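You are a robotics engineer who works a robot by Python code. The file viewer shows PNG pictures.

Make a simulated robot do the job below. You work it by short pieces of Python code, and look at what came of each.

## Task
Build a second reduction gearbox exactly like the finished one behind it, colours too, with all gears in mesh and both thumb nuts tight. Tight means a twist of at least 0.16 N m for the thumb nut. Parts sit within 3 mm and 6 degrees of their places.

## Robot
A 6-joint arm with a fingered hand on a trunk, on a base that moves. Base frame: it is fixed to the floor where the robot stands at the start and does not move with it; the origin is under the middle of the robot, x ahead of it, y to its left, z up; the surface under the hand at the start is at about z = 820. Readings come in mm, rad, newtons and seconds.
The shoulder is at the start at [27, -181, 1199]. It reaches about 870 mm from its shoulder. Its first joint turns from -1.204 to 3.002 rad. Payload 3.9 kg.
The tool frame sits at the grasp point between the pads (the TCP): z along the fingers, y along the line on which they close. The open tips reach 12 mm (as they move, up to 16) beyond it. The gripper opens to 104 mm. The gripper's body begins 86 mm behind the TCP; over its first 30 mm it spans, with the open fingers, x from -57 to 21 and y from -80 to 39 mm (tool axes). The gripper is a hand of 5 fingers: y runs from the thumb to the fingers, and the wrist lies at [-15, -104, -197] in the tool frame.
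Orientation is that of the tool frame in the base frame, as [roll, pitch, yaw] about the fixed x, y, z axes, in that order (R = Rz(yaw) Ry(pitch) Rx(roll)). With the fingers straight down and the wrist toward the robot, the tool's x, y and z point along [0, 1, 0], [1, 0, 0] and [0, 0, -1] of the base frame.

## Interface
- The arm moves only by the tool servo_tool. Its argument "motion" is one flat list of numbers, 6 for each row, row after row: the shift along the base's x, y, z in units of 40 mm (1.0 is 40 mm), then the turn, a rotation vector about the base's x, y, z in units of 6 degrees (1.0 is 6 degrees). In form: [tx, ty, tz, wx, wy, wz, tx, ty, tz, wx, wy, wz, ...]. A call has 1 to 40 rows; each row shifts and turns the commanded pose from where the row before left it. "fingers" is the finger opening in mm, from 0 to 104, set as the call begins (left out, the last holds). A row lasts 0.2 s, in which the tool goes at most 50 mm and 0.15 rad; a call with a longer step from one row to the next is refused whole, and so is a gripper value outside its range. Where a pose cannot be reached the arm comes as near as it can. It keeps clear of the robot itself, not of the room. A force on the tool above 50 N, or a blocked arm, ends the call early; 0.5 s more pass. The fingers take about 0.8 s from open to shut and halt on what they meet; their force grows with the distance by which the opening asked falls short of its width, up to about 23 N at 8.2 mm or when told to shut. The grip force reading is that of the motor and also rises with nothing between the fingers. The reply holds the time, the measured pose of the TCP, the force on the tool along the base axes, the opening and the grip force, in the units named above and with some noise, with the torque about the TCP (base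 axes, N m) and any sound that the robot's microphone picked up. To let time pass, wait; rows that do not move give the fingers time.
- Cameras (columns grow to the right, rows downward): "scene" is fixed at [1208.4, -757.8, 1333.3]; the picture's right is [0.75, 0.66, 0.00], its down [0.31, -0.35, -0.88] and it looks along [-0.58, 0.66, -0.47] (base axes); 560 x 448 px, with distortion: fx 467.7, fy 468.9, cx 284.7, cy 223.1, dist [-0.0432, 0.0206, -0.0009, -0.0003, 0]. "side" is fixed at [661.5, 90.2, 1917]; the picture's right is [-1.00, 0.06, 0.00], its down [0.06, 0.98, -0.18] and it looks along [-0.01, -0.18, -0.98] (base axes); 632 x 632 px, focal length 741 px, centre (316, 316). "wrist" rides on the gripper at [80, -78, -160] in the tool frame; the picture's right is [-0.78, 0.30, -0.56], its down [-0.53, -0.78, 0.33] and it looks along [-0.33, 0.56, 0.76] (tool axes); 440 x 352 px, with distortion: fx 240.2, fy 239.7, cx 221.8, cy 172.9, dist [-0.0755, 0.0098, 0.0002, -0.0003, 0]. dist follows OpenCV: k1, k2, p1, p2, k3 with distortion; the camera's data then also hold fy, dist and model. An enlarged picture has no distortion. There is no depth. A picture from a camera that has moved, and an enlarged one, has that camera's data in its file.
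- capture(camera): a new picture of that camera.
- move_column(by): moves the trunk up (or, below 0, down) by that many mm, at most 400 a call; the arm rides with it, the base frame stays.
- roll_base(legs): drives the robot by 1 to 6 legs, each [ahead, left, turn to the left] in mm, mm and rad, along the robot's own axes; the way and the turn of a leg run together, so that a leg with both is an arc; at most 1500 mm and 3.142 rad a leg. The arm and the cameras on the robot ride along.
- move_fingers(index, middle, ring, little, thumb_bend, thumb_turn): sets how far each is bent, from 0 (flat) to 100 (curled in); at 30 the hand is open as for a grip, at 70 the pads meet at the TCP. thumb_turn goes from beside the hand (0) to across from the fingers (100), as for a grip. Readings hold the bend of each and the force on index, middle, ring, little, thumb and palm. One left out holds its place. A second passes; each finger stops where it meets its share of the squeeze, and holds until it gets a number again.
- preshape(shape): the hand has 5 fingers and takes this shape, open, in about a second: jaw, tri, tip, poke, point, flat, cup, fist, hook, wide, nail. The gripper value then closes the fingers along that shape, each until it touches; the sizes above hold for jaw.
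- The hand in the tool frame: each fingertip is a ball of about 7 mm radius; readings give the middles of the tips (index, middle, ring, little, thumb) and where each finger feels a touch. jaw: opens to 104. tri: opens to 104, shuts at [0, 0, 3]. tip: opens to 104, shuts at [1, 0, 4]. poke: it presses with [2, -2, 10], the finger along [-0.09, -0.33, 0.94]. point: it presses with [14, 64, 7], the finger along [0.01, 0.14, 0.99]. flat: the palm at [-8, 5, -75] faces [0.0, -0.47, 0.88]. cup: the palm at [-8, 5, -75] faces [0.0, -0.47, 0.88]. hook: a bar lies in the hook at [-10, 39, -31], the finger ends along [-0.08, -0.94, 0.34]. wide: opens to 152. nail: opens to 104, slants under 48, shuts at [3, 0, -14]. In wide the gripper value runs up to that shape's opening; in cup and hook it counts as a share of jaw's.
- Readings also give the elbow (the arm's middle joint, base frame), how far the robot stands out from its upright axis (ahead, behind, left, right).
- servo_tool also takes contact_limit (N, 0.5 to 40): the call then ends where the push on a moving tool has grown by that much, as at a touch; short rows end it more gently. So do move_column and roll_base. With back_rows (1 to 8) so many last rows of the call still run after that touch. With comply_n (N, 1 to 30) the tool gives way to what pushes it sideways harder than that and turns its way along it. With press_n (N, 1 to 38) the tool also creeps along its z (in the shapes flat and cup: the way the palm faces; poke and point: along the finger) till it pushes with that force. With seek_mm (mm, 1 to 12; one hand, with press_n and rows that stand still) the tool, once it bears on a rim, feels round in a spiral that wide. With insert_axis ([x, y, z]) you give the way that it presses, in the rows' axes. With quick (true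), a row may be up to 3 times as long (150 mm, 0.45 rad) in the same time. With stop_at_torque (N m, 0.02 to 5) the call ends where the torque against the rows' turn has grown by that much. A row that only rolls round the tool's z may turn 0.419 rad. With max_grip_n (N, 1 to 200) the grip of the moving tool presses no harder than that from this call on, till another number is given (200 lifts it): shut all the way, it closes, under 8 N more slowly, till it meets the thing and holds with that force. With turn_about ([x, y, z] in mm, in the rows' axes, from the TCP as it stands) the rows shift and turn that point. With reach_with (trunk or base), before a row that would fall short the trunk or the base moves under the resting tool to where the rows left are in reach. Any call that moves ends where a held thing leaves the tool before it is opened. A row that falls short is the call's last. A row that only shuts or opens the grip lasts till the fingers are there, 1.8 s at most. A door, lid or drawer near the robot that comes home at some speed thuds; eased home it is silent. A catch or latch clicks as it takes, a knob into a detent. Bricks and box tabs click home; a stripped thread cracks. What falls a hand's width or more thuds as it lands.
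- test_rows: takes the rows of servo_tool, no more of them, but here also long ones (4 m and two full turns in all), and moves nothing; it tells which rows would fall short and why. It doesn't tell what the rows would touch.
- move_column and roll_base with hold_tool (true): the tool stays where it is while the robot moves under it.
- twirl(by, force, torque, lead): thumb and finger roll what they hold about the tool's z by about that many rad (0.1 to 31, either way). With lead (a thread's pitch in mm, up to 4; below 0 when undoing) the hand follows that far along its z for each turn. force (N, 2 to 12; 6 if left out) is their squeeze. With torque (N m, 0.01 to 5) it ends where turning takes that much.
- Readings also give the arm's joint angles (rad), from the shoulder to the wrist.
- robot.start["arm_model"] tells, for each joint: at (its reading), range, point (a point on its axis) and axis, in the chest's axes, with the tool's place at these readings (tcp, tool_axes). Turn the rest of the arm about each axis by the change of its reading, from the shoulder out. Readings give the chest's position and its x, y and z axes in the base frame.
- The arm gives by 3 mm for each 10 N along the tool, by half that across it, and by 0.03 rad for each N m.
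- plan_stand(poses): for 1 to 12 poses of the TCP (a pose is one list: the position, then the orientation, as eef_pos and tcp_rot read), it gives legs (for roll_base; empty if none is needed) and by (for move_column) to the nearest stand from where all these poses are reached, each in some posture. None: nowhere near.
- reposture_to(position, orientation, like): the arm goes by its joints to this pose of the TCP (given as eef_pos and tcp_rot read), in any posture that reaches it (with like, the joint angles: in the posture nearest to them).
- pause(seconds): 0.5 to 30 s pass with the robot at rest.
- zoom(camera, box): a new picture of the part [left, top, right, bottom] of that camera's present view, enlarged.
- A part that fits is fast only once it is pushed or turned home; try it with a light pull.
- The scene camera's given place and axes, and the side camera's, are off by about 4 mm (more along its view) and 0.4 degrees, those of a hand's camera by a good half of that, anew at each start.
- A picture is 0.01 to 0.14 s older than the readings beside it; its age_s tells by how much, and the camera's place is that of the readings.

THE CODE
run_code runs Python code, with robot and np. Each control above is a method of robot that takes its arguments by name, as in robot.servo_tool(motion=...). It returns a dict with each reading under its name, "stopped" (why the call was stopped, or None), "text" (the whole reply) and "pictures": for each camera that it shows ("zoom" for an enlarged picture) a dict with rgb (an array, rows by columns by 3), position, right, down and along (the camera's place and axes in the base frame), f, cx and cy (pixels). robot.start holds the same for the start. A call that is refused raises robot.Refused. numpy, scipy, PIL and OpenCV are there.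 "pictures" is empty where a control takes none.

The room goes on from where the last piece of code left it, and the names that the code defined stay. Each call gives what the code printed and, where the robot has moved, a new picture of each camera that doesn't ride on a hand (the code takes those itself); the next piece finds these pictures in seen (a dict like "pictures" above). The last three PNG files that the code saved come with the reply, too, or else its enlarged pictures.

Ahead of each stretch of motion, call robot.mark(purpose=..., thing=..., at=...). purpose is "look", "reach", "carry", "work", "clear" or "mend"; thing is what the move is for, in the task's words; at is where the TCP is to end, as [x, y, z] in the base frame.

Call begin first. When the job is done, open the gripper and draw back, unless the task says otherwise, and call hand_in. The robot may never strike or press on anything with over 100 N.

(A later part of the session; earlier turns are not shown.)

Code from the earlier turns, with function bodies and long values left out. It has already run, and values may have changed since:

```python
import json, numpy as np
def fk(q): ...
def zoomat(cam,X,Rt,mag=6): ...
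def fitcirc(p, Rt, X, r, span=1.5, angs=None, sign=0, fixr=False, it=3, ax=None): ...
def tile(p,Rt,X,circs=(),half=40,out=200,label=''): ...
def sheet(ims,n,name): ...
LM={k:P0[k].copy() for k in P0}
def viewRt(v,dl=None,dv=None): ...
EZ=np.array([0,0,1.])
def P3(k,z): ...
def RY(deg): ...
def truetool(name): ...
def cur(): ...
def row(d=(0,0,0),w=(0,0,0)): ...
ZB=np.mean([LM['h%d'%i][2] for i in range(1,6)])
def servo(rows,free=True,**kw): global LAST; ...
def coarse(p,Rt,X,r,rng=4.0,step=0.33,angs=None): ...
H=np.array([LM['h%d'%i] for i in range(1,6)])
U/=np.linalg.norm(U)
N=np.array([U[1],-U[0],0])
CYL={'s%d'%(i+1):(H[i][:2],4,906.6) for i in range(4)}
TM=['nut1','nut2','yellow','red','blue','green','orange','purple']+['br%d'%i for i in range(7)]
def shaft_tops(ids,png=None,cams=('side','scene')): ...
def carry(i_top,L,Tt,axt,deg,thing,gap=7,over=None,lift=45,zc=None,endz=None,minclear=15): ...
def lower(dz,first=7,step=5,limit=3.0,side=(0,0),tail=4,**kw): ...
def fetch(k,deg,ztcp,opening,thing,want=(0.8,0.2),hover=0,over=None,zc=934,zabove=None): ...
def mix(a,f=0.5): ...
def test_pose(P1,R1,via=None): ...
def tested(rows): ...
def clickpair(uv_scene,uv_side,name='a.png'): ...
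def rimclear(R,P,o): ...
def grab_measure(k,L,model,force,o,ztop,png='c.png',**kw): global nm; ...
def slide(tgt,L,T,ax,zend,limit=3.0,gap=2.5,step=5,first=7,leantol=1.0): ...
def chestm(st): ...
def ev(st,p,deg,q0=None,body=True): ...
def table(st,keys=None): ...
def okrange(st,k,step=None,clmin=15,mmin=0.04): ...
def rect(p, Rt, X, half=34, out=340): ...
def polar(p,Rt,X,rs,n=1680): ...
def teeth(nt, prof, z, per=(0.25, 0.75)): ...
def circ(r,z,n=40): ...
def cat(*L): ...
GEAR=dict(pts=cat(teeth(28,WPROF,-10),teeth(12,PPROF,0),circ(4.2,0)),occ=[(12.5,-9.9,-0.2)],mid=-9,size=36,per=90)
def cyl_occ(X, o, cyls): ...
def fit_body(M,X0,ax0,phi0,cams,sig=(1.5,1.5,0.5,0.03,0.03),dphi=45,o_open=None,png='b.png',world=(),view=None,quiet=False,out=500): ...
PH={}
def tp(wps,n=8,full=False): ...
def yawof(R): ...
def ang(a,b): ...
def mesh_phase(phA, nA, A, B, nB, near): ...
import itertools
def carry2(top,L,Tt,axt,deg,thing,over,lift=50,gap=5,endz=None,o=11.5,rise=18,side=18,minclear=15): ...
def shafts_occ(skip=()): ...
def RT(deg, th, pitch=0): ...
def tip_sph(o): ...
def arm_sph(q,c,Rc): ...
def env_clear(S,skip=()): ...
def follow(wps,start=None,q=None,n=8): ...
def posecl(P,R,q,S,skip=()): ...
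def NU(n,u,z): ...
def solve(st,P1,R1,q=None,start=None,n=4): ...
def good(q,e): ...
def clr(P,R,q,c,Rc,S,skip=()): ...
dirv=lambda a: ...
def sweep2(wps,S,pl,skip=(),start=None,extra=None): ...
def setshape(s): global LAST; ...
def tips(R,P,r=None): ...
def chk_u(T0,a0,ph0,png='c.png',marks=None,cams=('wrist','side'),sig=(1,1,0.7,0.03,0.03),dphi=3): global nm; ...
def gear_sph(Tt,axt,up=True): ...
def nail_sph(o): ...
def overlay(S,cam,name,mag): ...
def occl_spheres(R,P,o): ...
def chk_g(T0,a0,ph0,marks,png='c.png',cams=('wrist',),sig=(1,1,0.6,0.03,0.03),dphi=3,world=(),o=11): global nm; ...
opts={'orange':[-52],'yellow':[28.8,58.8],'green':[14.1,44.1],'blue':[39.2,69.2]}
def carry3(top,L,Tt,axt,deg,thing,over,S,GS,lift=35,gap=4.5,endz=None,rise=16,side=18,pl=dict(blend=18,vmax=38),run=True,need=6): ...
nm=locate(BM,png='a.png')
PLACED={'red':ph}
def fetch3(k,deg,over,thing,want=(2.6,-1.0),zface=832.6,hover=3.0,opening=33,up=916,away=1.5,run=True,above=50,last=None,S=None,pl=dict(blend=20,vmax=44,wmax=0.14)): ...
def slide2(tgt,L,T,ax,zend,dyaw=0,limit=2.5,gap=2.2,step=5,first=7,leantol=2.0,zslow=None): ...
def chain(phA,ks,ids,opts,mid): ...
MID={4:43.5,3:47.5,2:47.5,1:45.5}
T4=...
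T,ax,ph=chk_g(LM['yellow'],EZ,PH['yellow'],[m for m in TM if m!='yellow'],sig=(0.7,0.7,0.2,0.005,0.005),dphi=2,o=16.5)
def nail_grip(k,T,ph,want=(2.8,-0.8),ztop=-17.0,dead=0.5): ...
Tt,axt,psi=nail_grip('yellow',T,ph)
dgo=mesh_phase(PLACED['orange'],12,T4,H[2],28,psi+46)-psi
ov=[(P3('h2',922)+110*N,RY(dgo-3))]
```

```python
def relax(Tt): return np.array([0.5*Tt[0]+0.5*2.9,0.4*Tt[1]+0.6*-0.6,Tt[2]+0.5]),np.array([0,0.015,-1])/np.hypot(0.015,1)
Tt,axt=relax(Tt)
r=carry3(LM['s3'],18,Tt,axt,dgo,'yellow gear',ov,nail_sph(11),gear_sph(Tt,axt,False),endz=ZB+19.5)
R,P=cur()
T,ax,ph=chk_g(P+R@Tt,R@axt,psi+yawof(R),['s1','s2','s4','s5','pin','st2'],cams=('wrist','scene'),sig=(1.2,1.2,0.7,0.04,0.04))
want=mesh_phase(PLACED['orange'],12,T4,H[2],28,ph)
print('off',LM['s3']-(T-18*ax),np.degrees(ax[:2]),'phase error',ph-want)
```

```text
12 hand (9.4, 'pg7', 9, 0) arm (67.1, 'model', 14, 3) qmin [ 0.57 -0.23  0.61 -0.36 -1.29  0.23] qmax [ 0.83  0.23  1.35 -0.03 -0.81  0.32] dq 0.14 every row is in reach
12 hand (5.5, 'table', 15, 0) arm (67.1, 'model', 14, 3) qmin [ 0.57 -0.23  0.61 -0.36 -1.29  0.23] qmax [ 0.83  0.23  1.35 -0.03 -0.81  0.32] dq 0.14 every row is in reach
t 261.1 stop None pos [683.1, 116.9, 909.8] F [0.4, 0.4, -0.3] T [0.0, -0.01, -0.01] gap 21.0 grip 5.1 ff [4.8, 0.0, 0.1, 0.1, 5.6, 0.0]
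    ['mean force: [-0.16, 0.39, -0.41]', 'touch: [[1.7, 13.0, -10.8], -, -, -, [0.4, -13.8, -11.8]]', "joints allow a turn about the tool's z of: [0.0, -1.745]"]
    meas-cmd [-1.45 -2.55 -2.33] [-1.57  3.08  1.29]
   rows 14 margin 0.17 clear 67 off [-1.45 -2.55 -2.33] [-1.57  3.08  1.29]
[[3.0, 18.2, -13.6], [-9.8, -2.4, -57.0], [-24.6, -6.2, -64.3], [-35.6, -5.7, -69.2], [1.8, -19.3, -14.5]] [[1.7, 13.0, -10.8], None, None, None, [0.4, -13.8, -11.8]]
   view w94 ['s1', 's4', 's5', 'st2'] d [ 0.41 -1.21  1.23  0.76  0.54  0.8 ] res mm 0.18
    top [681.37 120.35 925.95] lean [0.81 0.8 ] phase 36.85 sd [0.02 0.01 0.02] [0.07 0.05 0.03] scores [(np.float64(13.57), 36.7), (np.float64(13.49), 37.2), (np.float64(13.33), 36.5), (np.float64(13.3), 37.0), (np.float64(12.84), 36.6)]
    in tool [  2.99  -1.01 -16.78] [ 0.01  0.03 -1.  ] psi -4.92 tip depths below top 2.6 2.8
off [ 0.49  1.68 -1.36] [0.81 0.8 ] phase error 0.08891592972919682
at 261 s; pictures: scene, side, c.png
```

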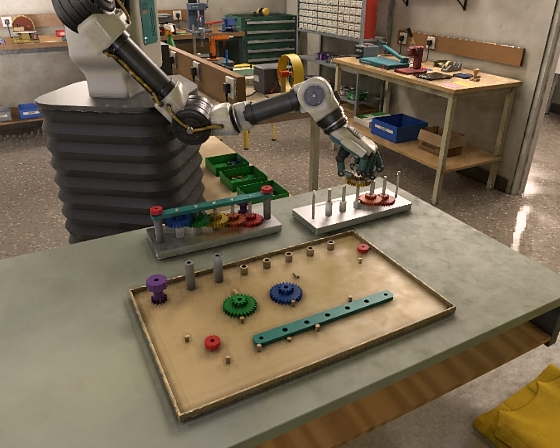

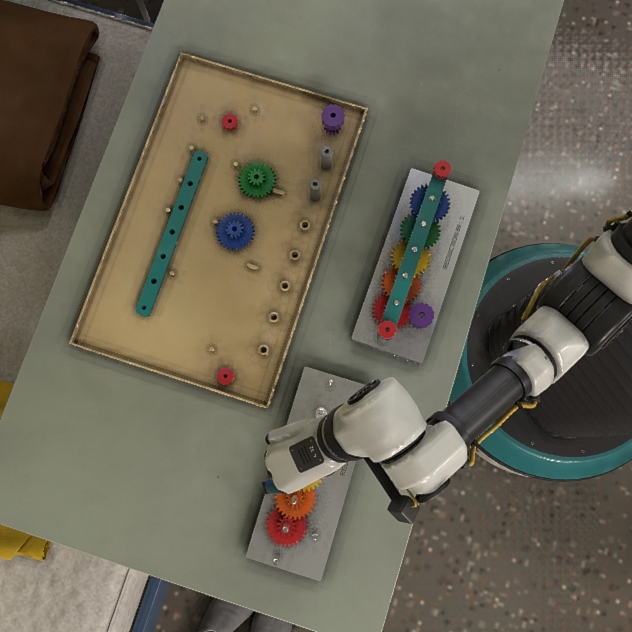

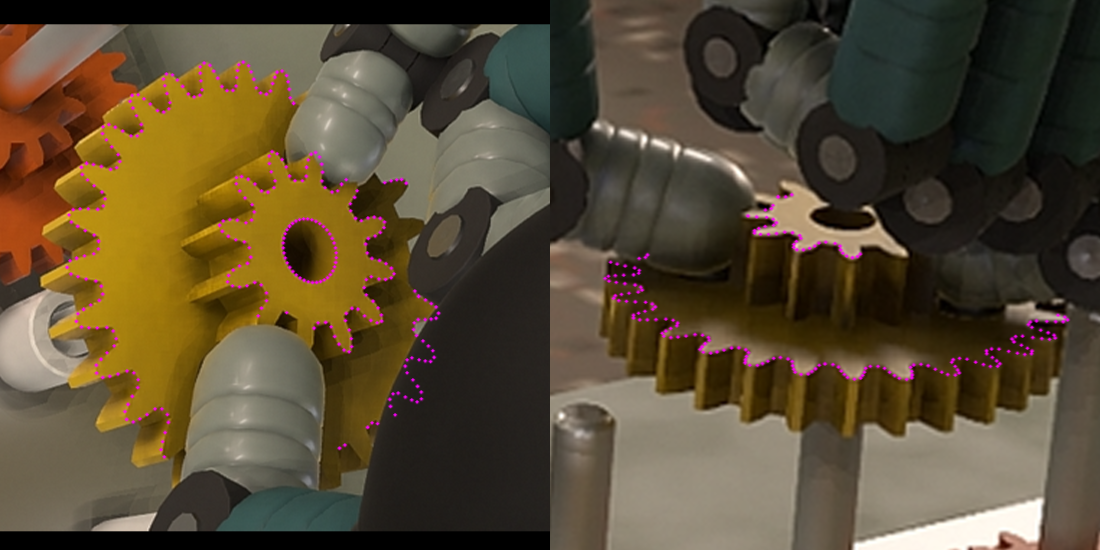

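```python
r=slide2(LM['s3']-[0.1,0.3,0],18,T,ax,ZB+18+0.2,dyaw=0,gap=1.4,zslow=ZB+30);print(r['fingertips'],r.get('touch'))
R,P=cur()
T,ax,ph=chk_g(P+R@Tt,R@axt,ph,['s1','s2','s4','s5','pin','st2'],cams=('wrist','scene'),sig=(1.2,1.2,0.9,0.03,0.03),world=shafts_occ())
print('bottom above plate',T[2]-18-ZB,'off',(T-H[2])[:2],'phase error',ph-want)
```

```text
t 265.4 stop None pos [684.9, 120.3, 863.6] F [0.0, 0.0, -0.2] T [-0.01, 0.03, -0.01] gap 20.6 grip 5.0 ff [5.2, 0.0, 0.1, 0.1, 5.8, 0.1]
    ['touch: [[1.3, 12.3, -11.0], -, -, -, [2.1, -13.5, -11.8]]', "joints allow a turn about the tool's z of: [0.0, -1.571]"]
    meas-cmd [1.48 0.26 0.79] [-0.33  2.66  0.75]
[[1.9, 17.6, -13.5], [-9.8, -2.4, -57.0], [-25.2, -4.6, -64.3], [-35.6, -5.7, -69.2], [2.6, -20.0, -15.2]] [[1.3, 12.3, -11.0], None, None, None, [2.1, -13.5, -11.8]]
   view w95 ['s1', 's4', 's5', 'pin', 'st2'] d [ 0.32  0.36 -0.78 -0.98  0.55 -0.77] res mm 0.62
    top [682.65 122.55 880.06] lean [0.19 0.45] phase 35.24 sd [0.02 0.02 0.02] [0.07 0.06 0.04] scores [(np.float64(12.51), 35.5), (np.float64(12.37), 35.4), (np.float64(12.37), 35.3), (np.float64(12.35), 35.3), (np.float64(11.68), 35.5)]
    in tool [  3.18  -1.42 -16.83] [ 0.01  0.02 -1.  ] psi -6.52 tip depths below top 3.0 1.9
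bottom above plate 21.362874729937744 off [1.12 0.77] phase error -1.523083261080295
at 266 s; pictures: scene, side, c.png
```

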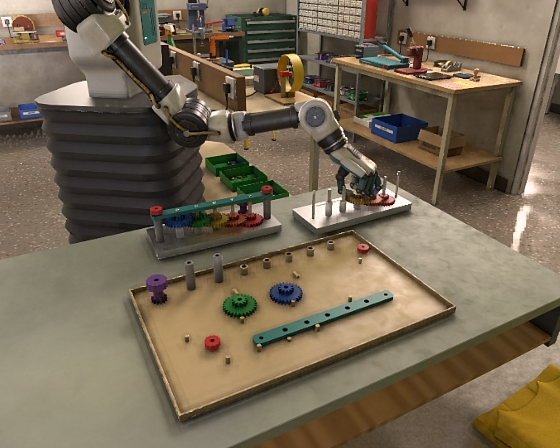

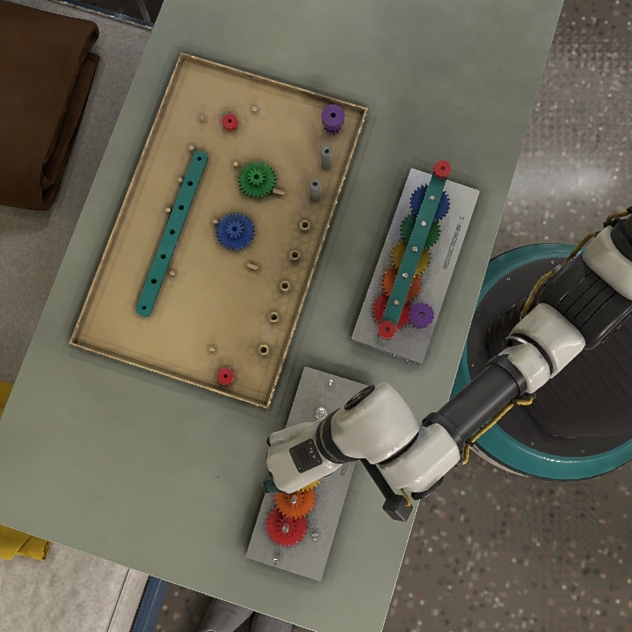

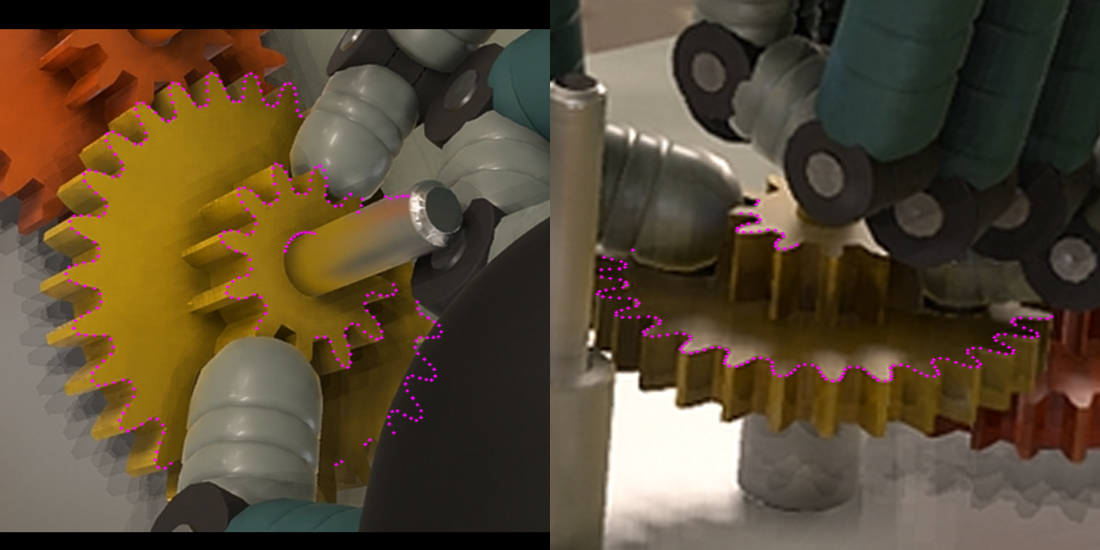

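```python
r=servo(tested(row([-0.8,-0.55,-1.8])+row([-0.6,-0.4,-1.6])+row()),contact_limit=2.0)
R,P=cur()
T,ax,ph=chk_g(T-[0.7,0.5,3.2],ax,ph,['s1','s5','pin','st2'],cams=('wrist','scene'),sig=(0.8,0.8,0.7,0.02,0.02),world=shafts_occ(),png=None)
print('bottom above plate',T[2]-18-ZB,'off',(T-H[2])[:2],'phase error',ph-want)
chain(ph,['green','blue'],[2,1],opts,MID)
for dg in (14.1,44.1):
    ov=[(np.array([745,0,935.]),RY(42)),(np.array([745,-200,925.]),RY((42+dg)/2))]
    fetch3('green',dg,ov,'green gear',last=['s3','spc3'],run=False)
```

```text
t 266.3 stop None pos [681.9, 120.5, 859.9] F [0.4, -0.1, -0.1] T [-0.02, 0.01, -0.01] gap 21.5 grip 5.2 ff [5.9, 0.0, 0.1, 0.0, 5.8, 0.0]
    ['touch: [[-0.3, 12.0, -9.9], -, -, -, [0.7, -14.4, -12.6]]', "joints allow a turn about the tool's z of: [0.0, -1.571]"]
    meas-cmd [-1.05  0.18  0.55] [-1.23  1.37  0.84]
   view w96 ['s1', 's5', 'pin', 'st2'] d [ 0.59 -1.37  0.55  0.69  0.17  0.42] res mm 0.17
    top [680.25 121.41 876.87] lean [-0.5   0.23] phase 36.59 sd [0.02 0.02 0.02] [0.08 0.06 0.04] scores [(np.float64(12.46), 36.7), (np.float64(12.46), 36.5), (np.float64(12.32), 36.7), (np.float64(12.23), 36.7), (np.float64(12.21), 36.9)]
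    in tool [  2.96  -1.8  -17.09] [ 0.01  0.01 -1.  ] psi -5.27 tip depths below top 3.0 2.5
bottom above plate 18.173898233937962 off [-1.28 -0.37] phase error -0.1770980384765366
(14.1, 39.2) [52.2 47.9]
(14.1, 69.2) [52.2 39.3]
(44.1, 39.2) [43.6 51.6]
(44.1, 69.2) [43.6 43. ]
17 hand (9.9, 'pg8', 8, 16) arm (52.6, 'model', 14, 8) qmin [-0.1  -0.22  1.25 -0.35 -1.41  0.16] qmax [ 0.58  0.9   1.72  0.41 -0.98  0.88] dq 0.14 every row is in reach
17 hand (10.3, 's2', 28, 0) arm (54.7, 'model', 13, 8) qmin [-0.18 -0.22  1.25 -0.35 -1.4   0.13] qmax [ 0.58  1.08  1.71  0.9  -0.77  0.31] dq 0.17 every row is in reach
at 266 s; pictures: scene, side, 1878_zoom.png, 1879_zoom.png, 1880_zoom.png
```

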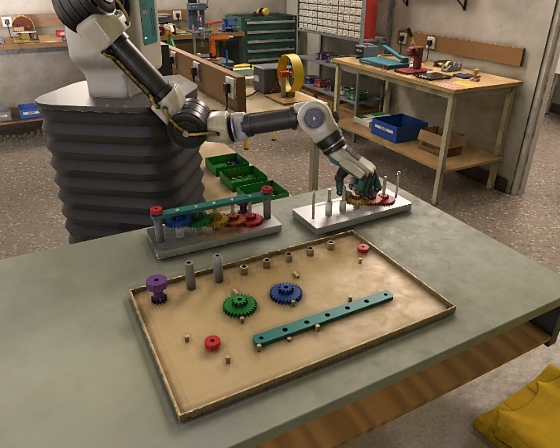

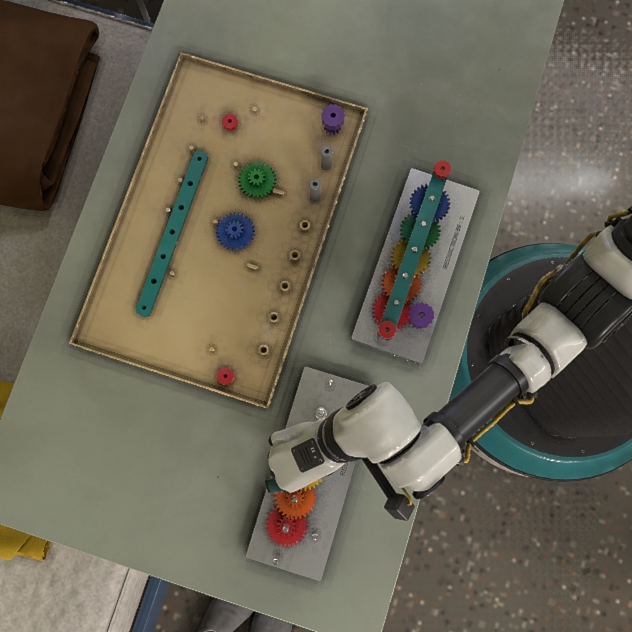

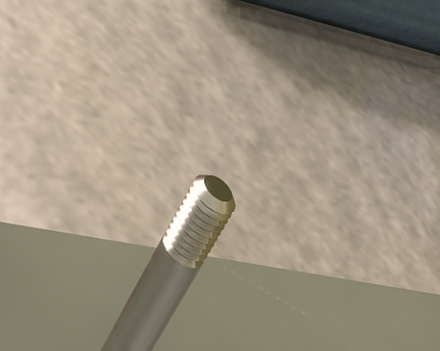

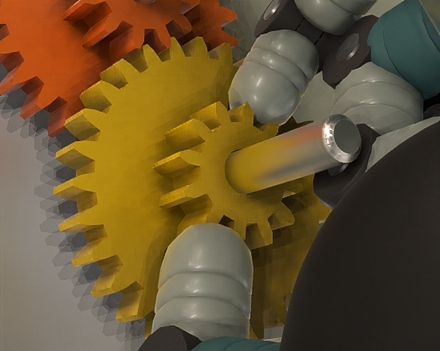

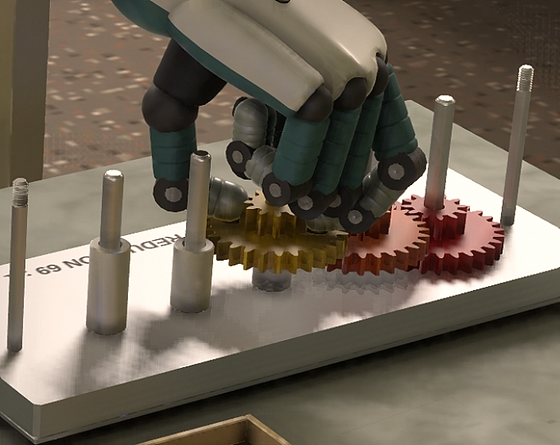

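```python
phy=ph
r=fetch3('green',44.1,ov,'green gear',last=['s3','spc3'],away=0.8)
shaft_tops([1,2,3,4,5])
T3,a3,PLACED['yellow']=fit_body(GEAR,P3('h3',ZB+36),EZ,phy,('side','scene'),sig=(0.6,0.6,0.4,0.01,0.01),dphi=4,world=shafts_occ(),png='a.png',out=500)
T,ax,ph=chk_g(LM['green'],EZ,PH['green'],[m for m in TM if m!='green'],sig=(0.7,0.7,0.2,0.005,0.005),dphi=2,o=16.5)
```

```text
17 hand (10.3, 's2', 28, 0) arm (54.7, 'model', 13, 8) qmin [-0.18 -0.22  1.25 -0.35 -1.4   0.13] qmax [ 0.58  1.08  1.71  0.9  -0.77  0.31] dq 0.17 every row is in reach
t 271.1 stop None pos [728.7, -318.5, 827.2] F [0.8, 0.4, 0.5] T [0.01, -0.02, 0.0] gap 32.4 grip 0.1 ff [0.1, 0.0, 0.0, 0.0, 0.0, 0.0]
    ['mean force: [0.16, -0.22, 0.11]', "joints allow a turn about the tool's z of: [2.443, -1.222]"]
    meas-cmd [-1.09  1.33 -1.93] [ 1.06 -2.75  0.12]
   rows 20 margin 0.18 clear 54 off [-1.09  1.33 -1.93] [ 1.06 -2.75  0.12]
[[2.5, 23.1, -14.0], [-9.8, -2.6, -46.9], [-24.8, -6.9, -54.9], [-36.8, -8.5, -62.1], [2.2, -24.5, -14.5]]
shaft 1 top off [0.03 0.  ] z tri 906.5
shaft 2 top off [0.14 0.14] z tri 906.5
shaft 3 top off [-1.46 -0.56] z tri 906.6
shaft 4 top off [ 0.07 -0.07] z tri 906.5
shaft 5 top off [ 0.31 -0.11] z tri 906.6
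    top [680.66 121.34 876.48] lean [-0.06 -0.05] phase 36.73 sd [0.01 0.01 0.01] [0.04 0.04 0.02] scores [(np.float64(17.24), 36.8), (np.float64(17.2), 36.8), (np.float64(17.18), 36.8), (np.float64(17.16), 36.8), (np.float64(17.12), 36.8)]
   view w97 ['blue', 'br2', 'br3', 'br4', 'br5'] d [ 0.64  0.04 -1.08  0.77  0.25  0.44] res mm 0.06
    top [ 727.68 -317.54  842.32] lean [-0.13  0.  ] phase 38.38 sd [0.07 0.03 0.11] [0.09 0.09 0.05] scores [(np.float64(5.9), 38.6), (np.float64(5.89), 38.4), (np.float64(5.88), 38.4), (np.float64(5.85), 38.5), (np.float64(5.84), 38.4)]
    in tool [  0.52   0.35 -15.37] [ 0.  0. -1.] psi -5.77 tip depths below top 1.3 0.9
at 271 s; pictures: scene, side, a.png, c.png
```

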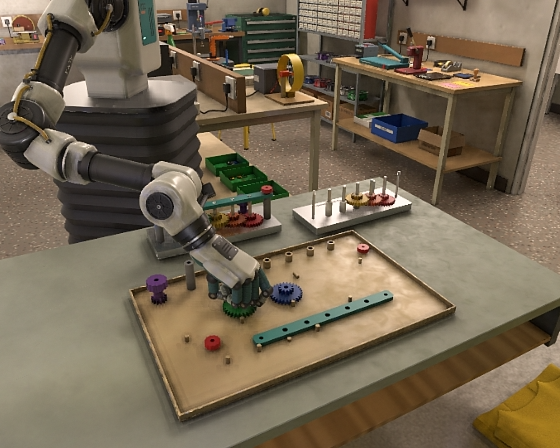

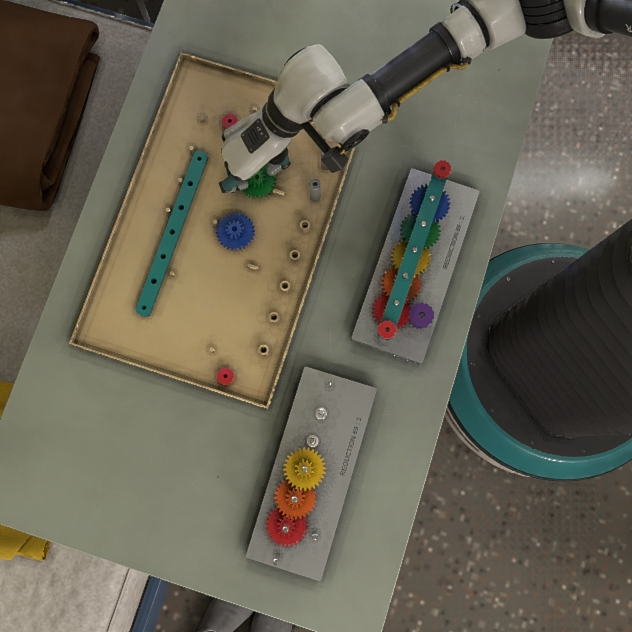

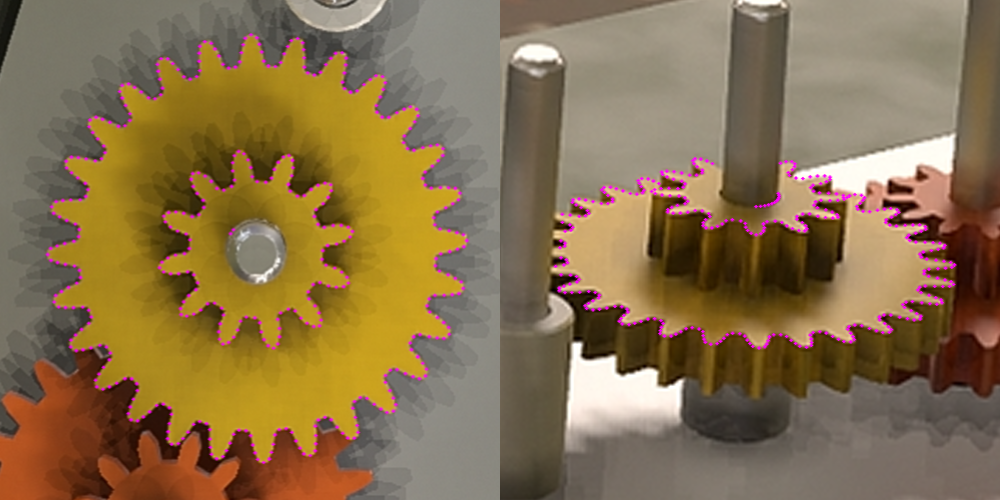

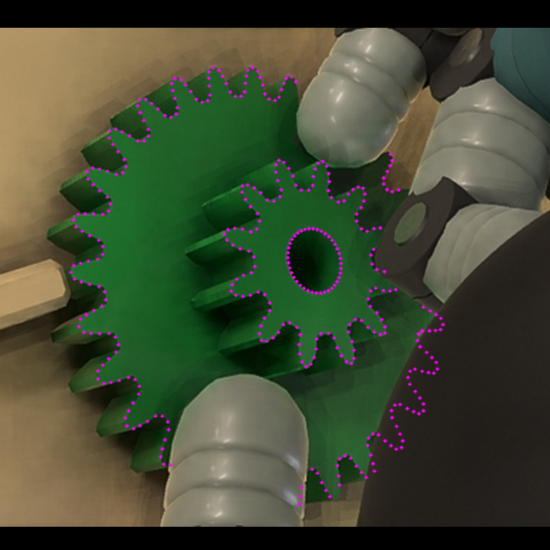

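```python
Tt,axt,psi=nail_grip('green',T,ph)
CYL['gyellow']=(H[2][:2],30,ZB+26);CYL['pyellow']=(H[2][:2],14,ZB+36)
dgo=mesh_phase(PLACED['yellow'],12,T3,H[1],28,psi+46)-psi;print('place yaw',dgo)
Tt,axt=relax(Tt)
ov=[(np.array([745,-200,905.]),RY(44)),(np.array([745,-20,930.]),RY(dgo))]
carry3(LM['s2'],18,Tt,axt,dgo,'green gear',ov,nail_sph(11),gear_sph(Tt,axt,False),run=False,gap=6)
```

```text
t 271.8 stop None pos [730.5, -321.3, 827.2] F [-0.2, -0.3, 0.7] T [0.01, 0.02, 0.01] gap 32.4 grip 0.0 ff [0.1, 0.0, 0.0, 0.0, 0.0, 0.0]
    ["joints allow a turn about the tool's z of: [2.443, -1.047]"]
    meas-cmd [-0.5  -0.07 -1.22] [ 1.   -1.89 -0.65]
t 272.9 stop None pos [730.6, -320.6, 825.5] F [-0.2, 0.0, 3.0] T [-0.02, -0.07, 0.04] gap 33.5 grip 0.1 ff [2.0, 0.0, 0.0, 0.0, 0.1, 0.0]
    ['mean force: [-0.11, 0.03, 2.3]', 'touch: [[5.4, 18.6, -7.2], -, -, -, -]', "joints allow a turn about the tool's z of: [2.443, -1.047]"]
[[2.5, 23.1, -14.0], [-9.8, -2.6, -46.9], [-24.8, -6.9, -54.9], [-36.8, -8.5, -62.1], [2.2, -24.5, -14.5]] [[5.4, 18.6, -7.2], None, None, None, None]
t 274.2 stop None pos [730.4, -320.1, 825.8] F [0.6, -0.5, 2.0] T [0.05, -0.02, 0.02] gap 22.1 grip 4.8 ff [6.5, 0.0, 0.0, 0.1, 5.7, 0.0]
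    ['mean force: [0.62, 0.01, 2.81]', 'touch: [[1.5, 12.7, -10.0], -, -, -, [-0.3, -15.4, -12.7]]', "joints allow a turn about the tool's z of: [2.443, -1.047]"]
[[3.4, 17.1, -14.1], [-9.1, -3.3, -52.1], [-25.6, -7.4, -60.1], [-35.8, -8.0, -66.6], [2.4, -20.1, -15.2]] [[1.5, 12.7, -10.0], None, None, None, [-0.3, -15.4, -12.7]]
   view w98 ['blue', 'br2', 'br3', 'br4', 'br5'] d [-0.25  0.03 -0.64 -0.72 -0.21  0.74] res mm 0.07
    top [ 727.52 -317.96  842.07] lean [-0.06 -0.2 ] phase 37.80 sd [0.08 0.03 0.12] [0.11 0.1  0.05] scores [(np.float64(5.99), 37.9), (np.float64(5.98), 37.8), (np.float64(5.98), 37.9), (np.float64(5.94), 38.0), (np.float64(5.94), 37.9)]
    in tool [  3.04  -1.67 -17.06] [-0.  0. -1.] psi -6.35 tip depths below top 2.9 1.9
place yaw 45.826670766302286
16 hand (16.3, 'pg1', 19, 0) arm (51.3, 'model', 13, 7) qmin [-0.13 -0.18  1.5  -0.25 -1.39  0.1 ] qmax [ 0.53  0.98  1.67  0.87 -0.77  0.25] dq 0.13 every row is in reach
16 hand (5.4, 'pg1', 12, 0) arm (51.3, 'model', 13, 7) qmin [-0.13 -0.18  1.5  -0.25 -1.39  0.1 ] qmax [ 0.53  0.98  1.67  0.87 -0.77  0.25] dq 0.13 every row is in reach
at 274 s; pictures: scene, side, c.png
```

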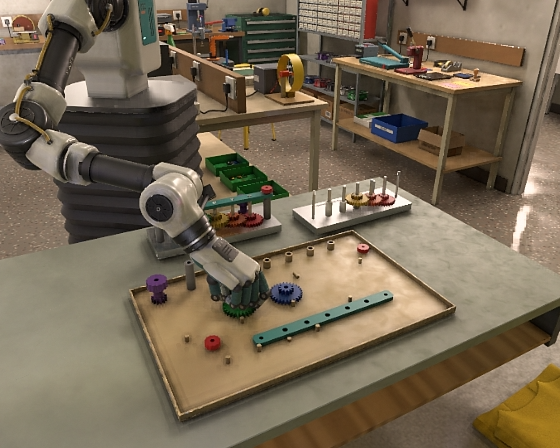

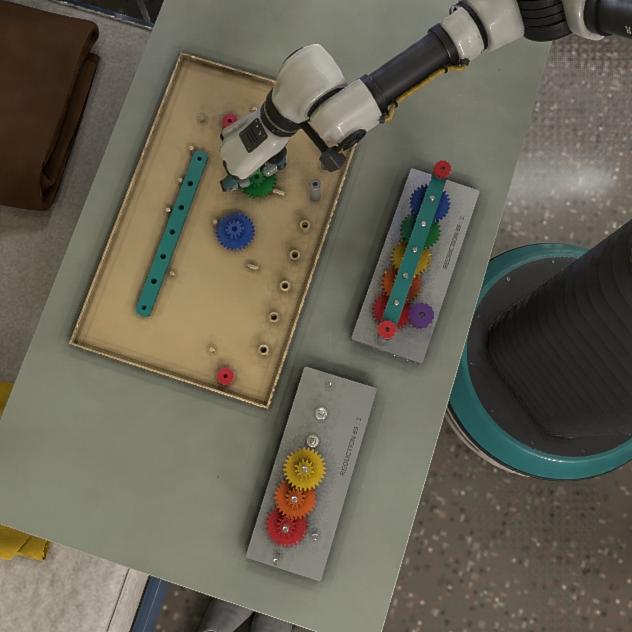

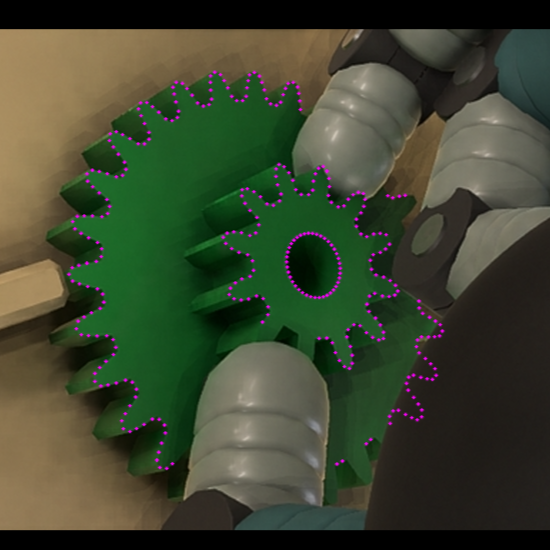

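```python
shaft_tops([2,3])
r=carry3(LM['s2'],18,Tt,axt,dgo,'green gear',ov,nail_sph(11),gear_sph(Tt,axt,False),endz=ZB+28.5,gap=6)
R,P=cur()
T,ax,ph=chk_g(P+R@Tt,R@axt,psi+yawof(R),['s4','s5','pin','st1','st2'],cams=('wrist','scene'),sig=(1.2,1.2,0.7,0.04,0.04))
want=mesh_phase(PLACED['yellow'],12,T3,H[1],28,ph)
print('off',LM['s2']-(T-18*ax),np.degrees(ax[:2]),'phase error',ph-want)
```

```text
shaft 2 top off [0.16 0.11] z tri 906.5
shaft 3 top off [-1.45 -0.58] z tri 906.6
16 hand (16.3, 'pg1', 19, 0) arm (51.3, 'model', 13, 7) qmin [-0.13 -0.18  1.5  -0.25 -1.39  0.1 ] qmax [ 0.53  0.98  1.67  0.87 -0.77  0.25] dq 0.13 every row is in reach
16 hand (5.4, 'pg1', 12, 0) arm (51.3, 'model', 13, 7) qmin [-0.13 -0.18  1.5  -0.25 -1.39  0.1 ] qmax [ 0.53  0.98  1.67  0.87 -0.77  0.25] dq 0.13 every row is in reach
t 278.0 stop None pos [672.3, 83.5, 913.4] F [-0.3, -0.1, -0.6] T [-0.05, -0.03, -0.02] gap 20.9 grip 5.4 ff [5.1, 0.0, 0.1, 0.0, 4.9, 0.1]
    ['mean force: [0.16, -0.1, -0.67]', 'touch: [[0.7, 13.0, -10.3], -, -, -, [0.5, -14.0, -11.3]]', "joints allow a turn about the tool's z of: [0.175, -1.92]"]
    meas-cmd [ 1.54  0.97 -0.72] [-1.08  7.47  5.07]
   rows 18 margin 0.23 clear 50 off [ 1.54  0.97 -0.72] [-1.08  7.47  5.07]
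[[3.1, 16.1, -13.2], [-9.3, -3.8, -57.2], [-24.1, -5.5, -63.7], [-37.1, -6.4, -69.6], [2.4, -20.1, -15.2]] [[0.7, 13.0, -10.3], None, None, None, [0.5, -14.0, -11.3]]
   view w99 ['s5', 'pin', 'st1', 'st2'] d [ 0.3  -1.19  0.28  0.47  0.84  1.79] res mm 0.19
    top [668.79  85.26 930.36] lean [ 1.25 -0.78] phase 40.52 sd [0.02 0.01 0.02] [0.06 0.05 0.03] scores [(np.float64(12.15), 40.5), (np.float64(12.14), 40.3), (np.float64(12.14), 40.6), (np.float64(12.13), 40.9), (np.float64(12.12), 40.4)]
    in tool [  2.82  -1.43 -16.67] [-0.02  0.02 -1.  ] psi -5.50 tip depths below top 3.1 1.9
off [-1.02 -1.28 -5.77] [ 1.25 -0.78] phase error 1.044115141974153
at 278 s; pictures: scene, side, c.png
```

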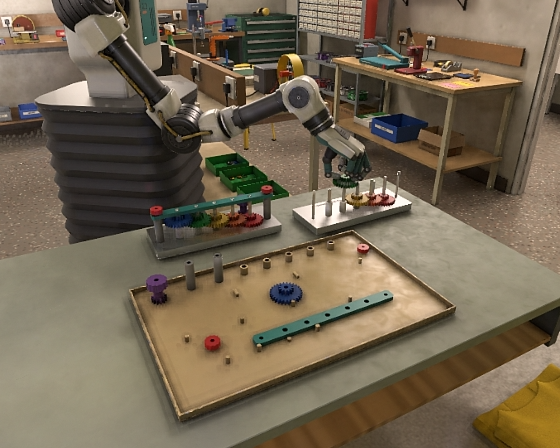

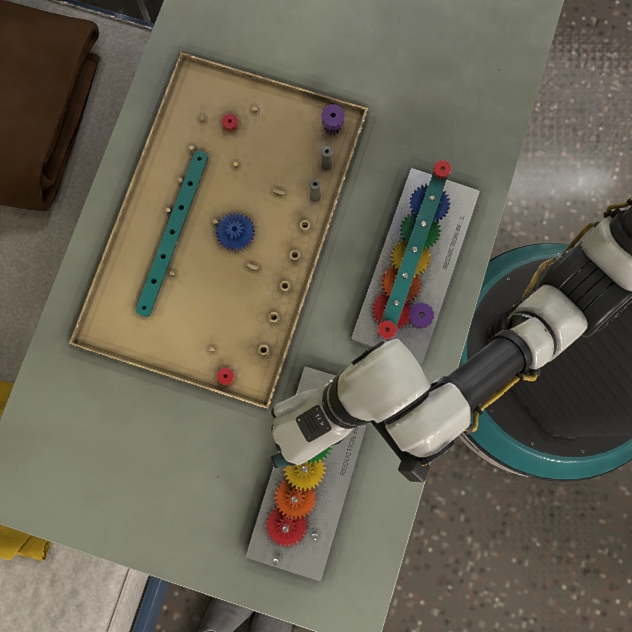

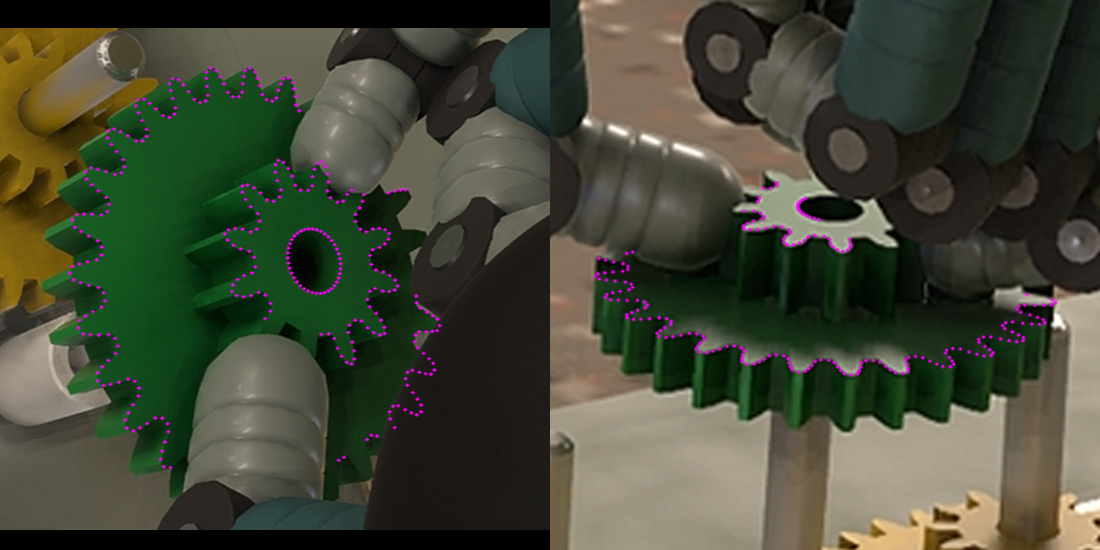

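```python
r=slide2(LM['s2']+[0.25,0.3,0],18,T,ax,ZB+37.5,dyaw=-0.6);print(r['fingertips'],r.get('touch'))
R,P=cur()
T,ax,ph=chk_g(P+R@Tt,R@axt,ph,['s4','s5','pin','st1','st2'],cams=('wrist','scene'),sig=(1.2,1.2,0.9,0.03,0.03),world=shafts_occ())
want=mesh_phase(PLACED['yellow'],12,T3,T,28,ph)
print('bottom above plate',T[2]-18-ZB,'off',(T-H[1])[:2],'phase error',ph-want,'centre distance',np.linalg.norm((T-T3)[:2]))
```

```text
t 280.6 stop None pos [670.4, 82.4, 878.1] F [0.1, 0.0, -0.9] T [-0.04, 0.03, -0.01] gap 21.0 grip 4.7 ff [5.0, 0.0, 0.0, 0.0, 5.2, 0.1]
    ['touch: [[0.7, 13.0, -10.2], -, -, -, [-0.3, -14.2, -12.0]]', "joints allow a turn about the tool's z of: [0.0, -1.92]"]
    meas-cmd [ 1.04  0.51 -1.31] [-0.97  8.59  4.42]
[[3.1, 16.1, -13.2], [-9.3, -3.8, -57.2], [-25.4, -4.9, -63.7], [-37.1, -6.4, -69.6], [1.6, -19.3, -15.3]] [[0.7, 13.0, -10.2], None, None, None, [-0.3, -14.2, -12.0]]
   view w100 ['s4', 's5', 'pin', 'st1', 'st2'] d [-0.01 -0.44  0.    0.03  1.46  0.78] res mm 0.14
    top [668.5   83.16 895.58] lean [ 1.38 -0.87] phase 41.50 sd [0.02 0.02 0.02] [0.07 0.06 0.04] scores [(np.float64(11.24), 41.9), (np.float64(11.19), 41.2), (np.float64(11.19), 41.5), (np.float64(11.06), 41.2), (np.float64(10.9), 41.2)]
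    in tool [  2.47  -1.52 -16.61] [-0.02  0.02 -1.  ] psi -4.04 tip depths below top 3.0 1.7
bottom above plate 36.883878399925266 off [ 1.28 -0.95] phase error -1.087291051184799 centre distance 40.07092055140092
at 281 s; pictures: scene, side, c.png
```

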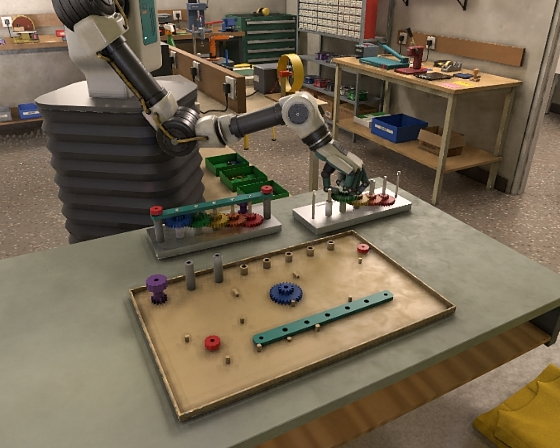

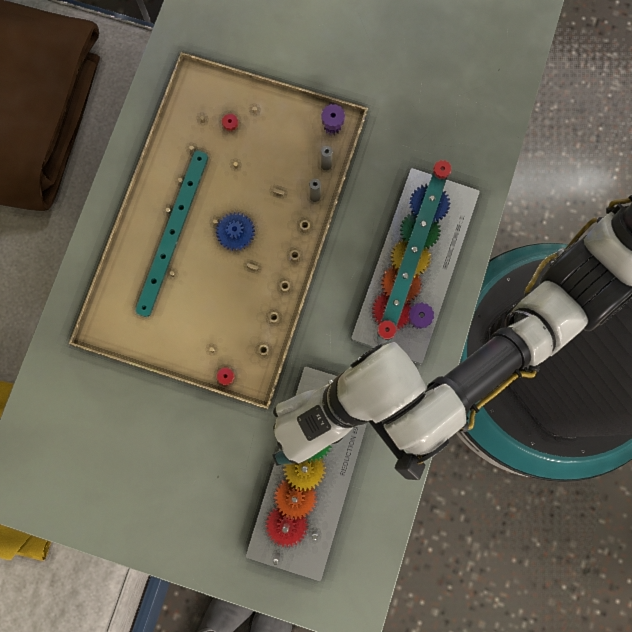

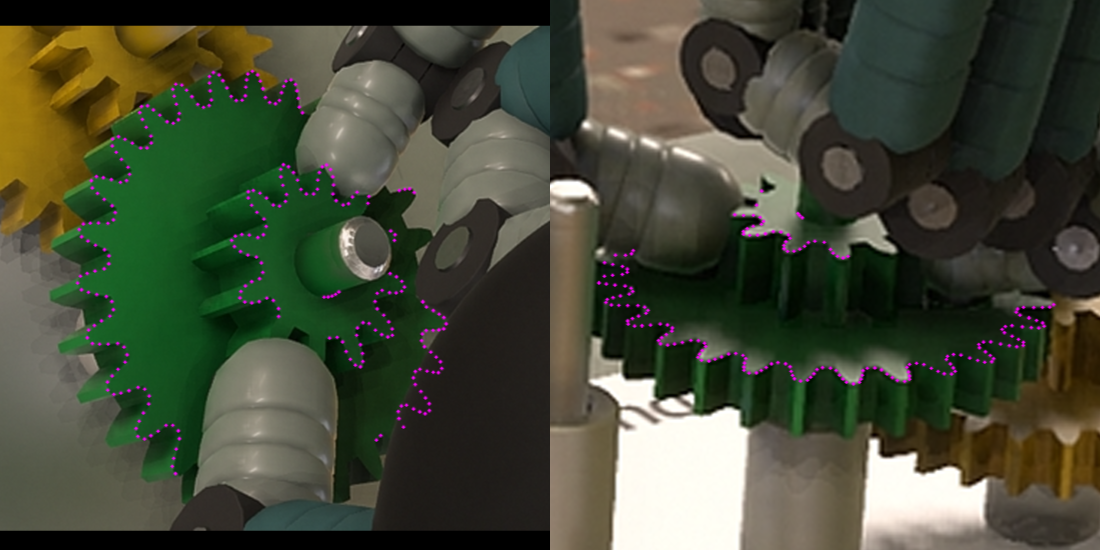

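```python
r=servo(tested(row([0,0,-2.5])+row([-0.3,0.2,-3])+row([-0.4,0.3,-2.5])+row([-0.2,0.1,-2.0])+row()),contact_limit=2.2)
R,P=cur()
T,ax,ph=chk_g(T-[0.7,-0.5,9.7],EZ,ph,['s4','s5','pin','st1','st2'],cams=('wrist','scene'),sig=(1,1,0.9,0.02,0.02),world=shafts_occ())
print('bottom above plate',T[2]-18-ZB,'off',(T-H[1])[:2])
chain(ph,['blue'],[1],opts,MID)
for dg in (39.2,69.2):
    ov=[(np.array([745,-30,930.]),RY((46+dg)/2))]
    fetch3('blue',dg,ov,'blue gear',last=['s2','spc2'],run=False)
```

```text
t 281.8 stop None pos [668.0, 82.3, 869.8] F [0.5, -0.2, -0.2] T [0.03, -0.05, -0.01] gap 21.0 grip 4.6 ff [5.5, 0.0, 0.0, 0.1, 5.0, 0.1]
    ['touch: [[-0.1, 13.4, -10.2], -, -, -, [0.0, -13.4, -12.7]]', "joints allow a turn about the tool's z of: [0.0, -1.745]"]
    meas-cmd [-0.94 -0.08  0.18] [-0.25  5.38  3.53]
   view w101 ['s4', 's5', 'pin', 'st1'] d [ 0.22 -0.35  0.41  0.36  0.9  -0.24] res mm 0.16
    top [665.89  83.41 886.09] lean [ 0.76 -0.42] phase 41.70 sd [0.02 0.02 0.02] [0.07 0.07 0.04] scores [(np.float64(11.39), 41.6), (np.float64(11.21), 41.8), (np.float64(11.18), 41.6), (np.float64(11.12), 41.8), (np.float64(10.88), 41.4)]
    in tool [  2.56  -1.61 -16.72] [-0.01  0.02 -1.  ] psi -3.82 tip depths below top 2.5 2.2
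bottom above plate 27.395032990781374 off [-1.33 -0.7 ]
(39.2,) [50.]
(69.2,) [41.5]
15 hand (12.0, 'pyellow', 1, 0) arm (39.0, 'model', 14, 14) qmin [ 0.2  -0.17  1.38 -0.24 -1.41  0.12] qmax [ 0.51  0.7   1.58  0.57 -0.97  0.23] dq 0.11 every row is in reach
15 hand (12.0, 'pyellow', 1, 0) arm (58.9, 'model', 13, 7) qmin [ 0.3  -0.16  1.21 -0.24 -1.42 -0.61] qmax [ 0.52  0.78  1.58  1.04 -1.06  0.15] dq 0.17 every row is in reach
at 282 s; pictures: scene, side, c.png
```

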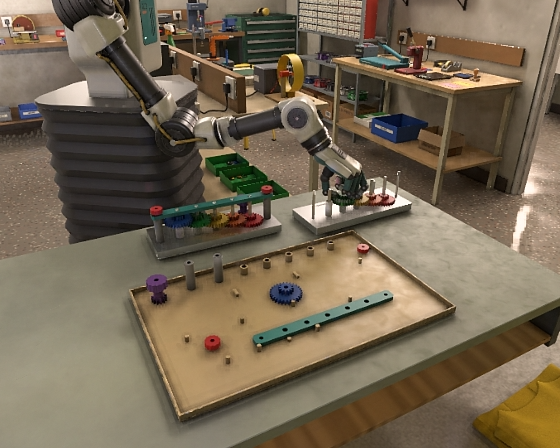

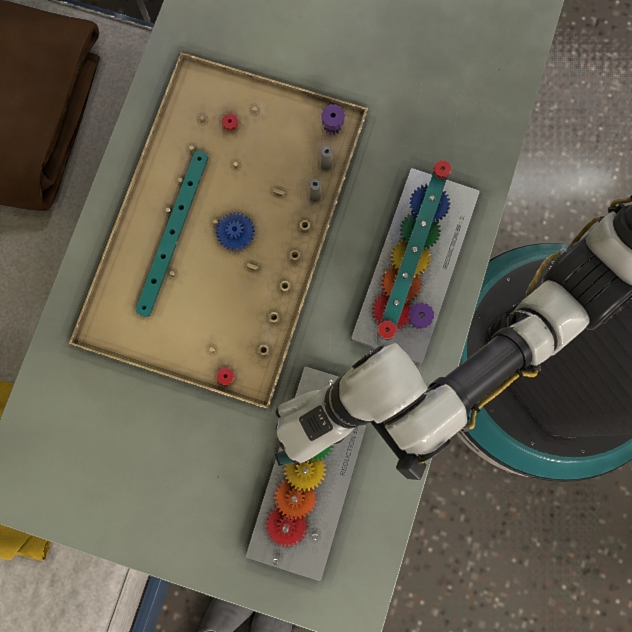

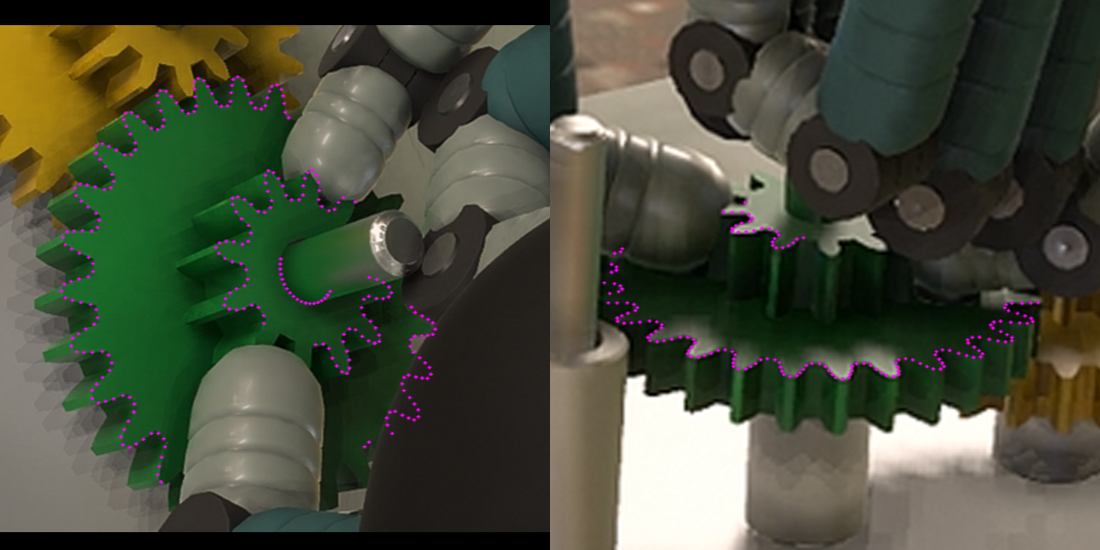

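```python
r=servo(row([0.35,0.45,-0.3])+row()*2)
T,ax,ph=chk_g(T+[1.0,0.5,-0.2],ax,ph,['s4','s5','pin','st1','st2'],cams=('wrist','scene'),sig=(1,1,0.5,0.02,0.02),world=shafts_occ(),png=None)
print('bottom above plate',T[2]-18-ZB,'off',(T-H[1])[:2])
def top_w(i,png='a.png'):
    Rt=viewRt(nm);X0=np.r_[H[i-1][:2],906.6];p=zoomat('wrist',X0,Rt);Xc=coarse(p,Rt,X0,2.8,3.0);X,r_,e=fitcirc(p,Rt,Xc,2.8,span=0.45,fixr=True)
    return (X-X0)[:2],tile(p,Rt,X,[(X,2.8)],half=60,out=160,label='s%d'%i)
o=[top_w(i) for i in (2,3,4,5)];print([x[0] for x in o]);sheet([x[1] for x in o],4,'a.png')
```

```text
t 282.6 stop None pos [668.0, 82.2, 869.7] F [0.1, 0.3, -0.1] T [-0.01, -0.01, 0.01] gap 21.0 grip 4.3 ff [5.7, 0.1, 0.1, 0.1, 5.1, 0.0]
    ['mean force: [0.81, 0.3, 1.3]', 'touch: [[0.3, 12.6, -10.0], -, -, -, [0.3, -14.0, -13.0]]', "joints allow a turn about the tool's z of: [0.0, -1.745]"]
    meas-cmd [-1.05 -0.63  0.4 ] [-0.28  5.13  2.62]
   view w102 ['s4', 's5', 'pin', 'st1'] d [ 0.19 -0.4   0.46  0.32  0.89 -0.33] res mm 0.17
    top [665.95  83.29 886.04] lean [ 0.82 -0.54] phase 41.70 sd [0.02 0.02 0.02] [0.07 0.07 0.04] scores [(np.float64(11.38), 41.7), (np.float64(11.32), 41.8), (np.float64(11.3), 42.0), (np.float64(11.27), 41.7), (np.float64(11.23), 41.6)]
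    in tool [  2.53  -1.61 -16.7 ] [-0.01  0.02 -1.  ] psi -3.82 tip depths below top 2.5 2.2
bottom above plate 27.346264424781452 off [-1.27 -0.82]
[array([-2.17, -1.35]), array([-1.44,  0.48]), array([-0.04, -0.19]), array([ 0.21, -0.22])]
at 283 s; pictures: scene, side, a.png
```

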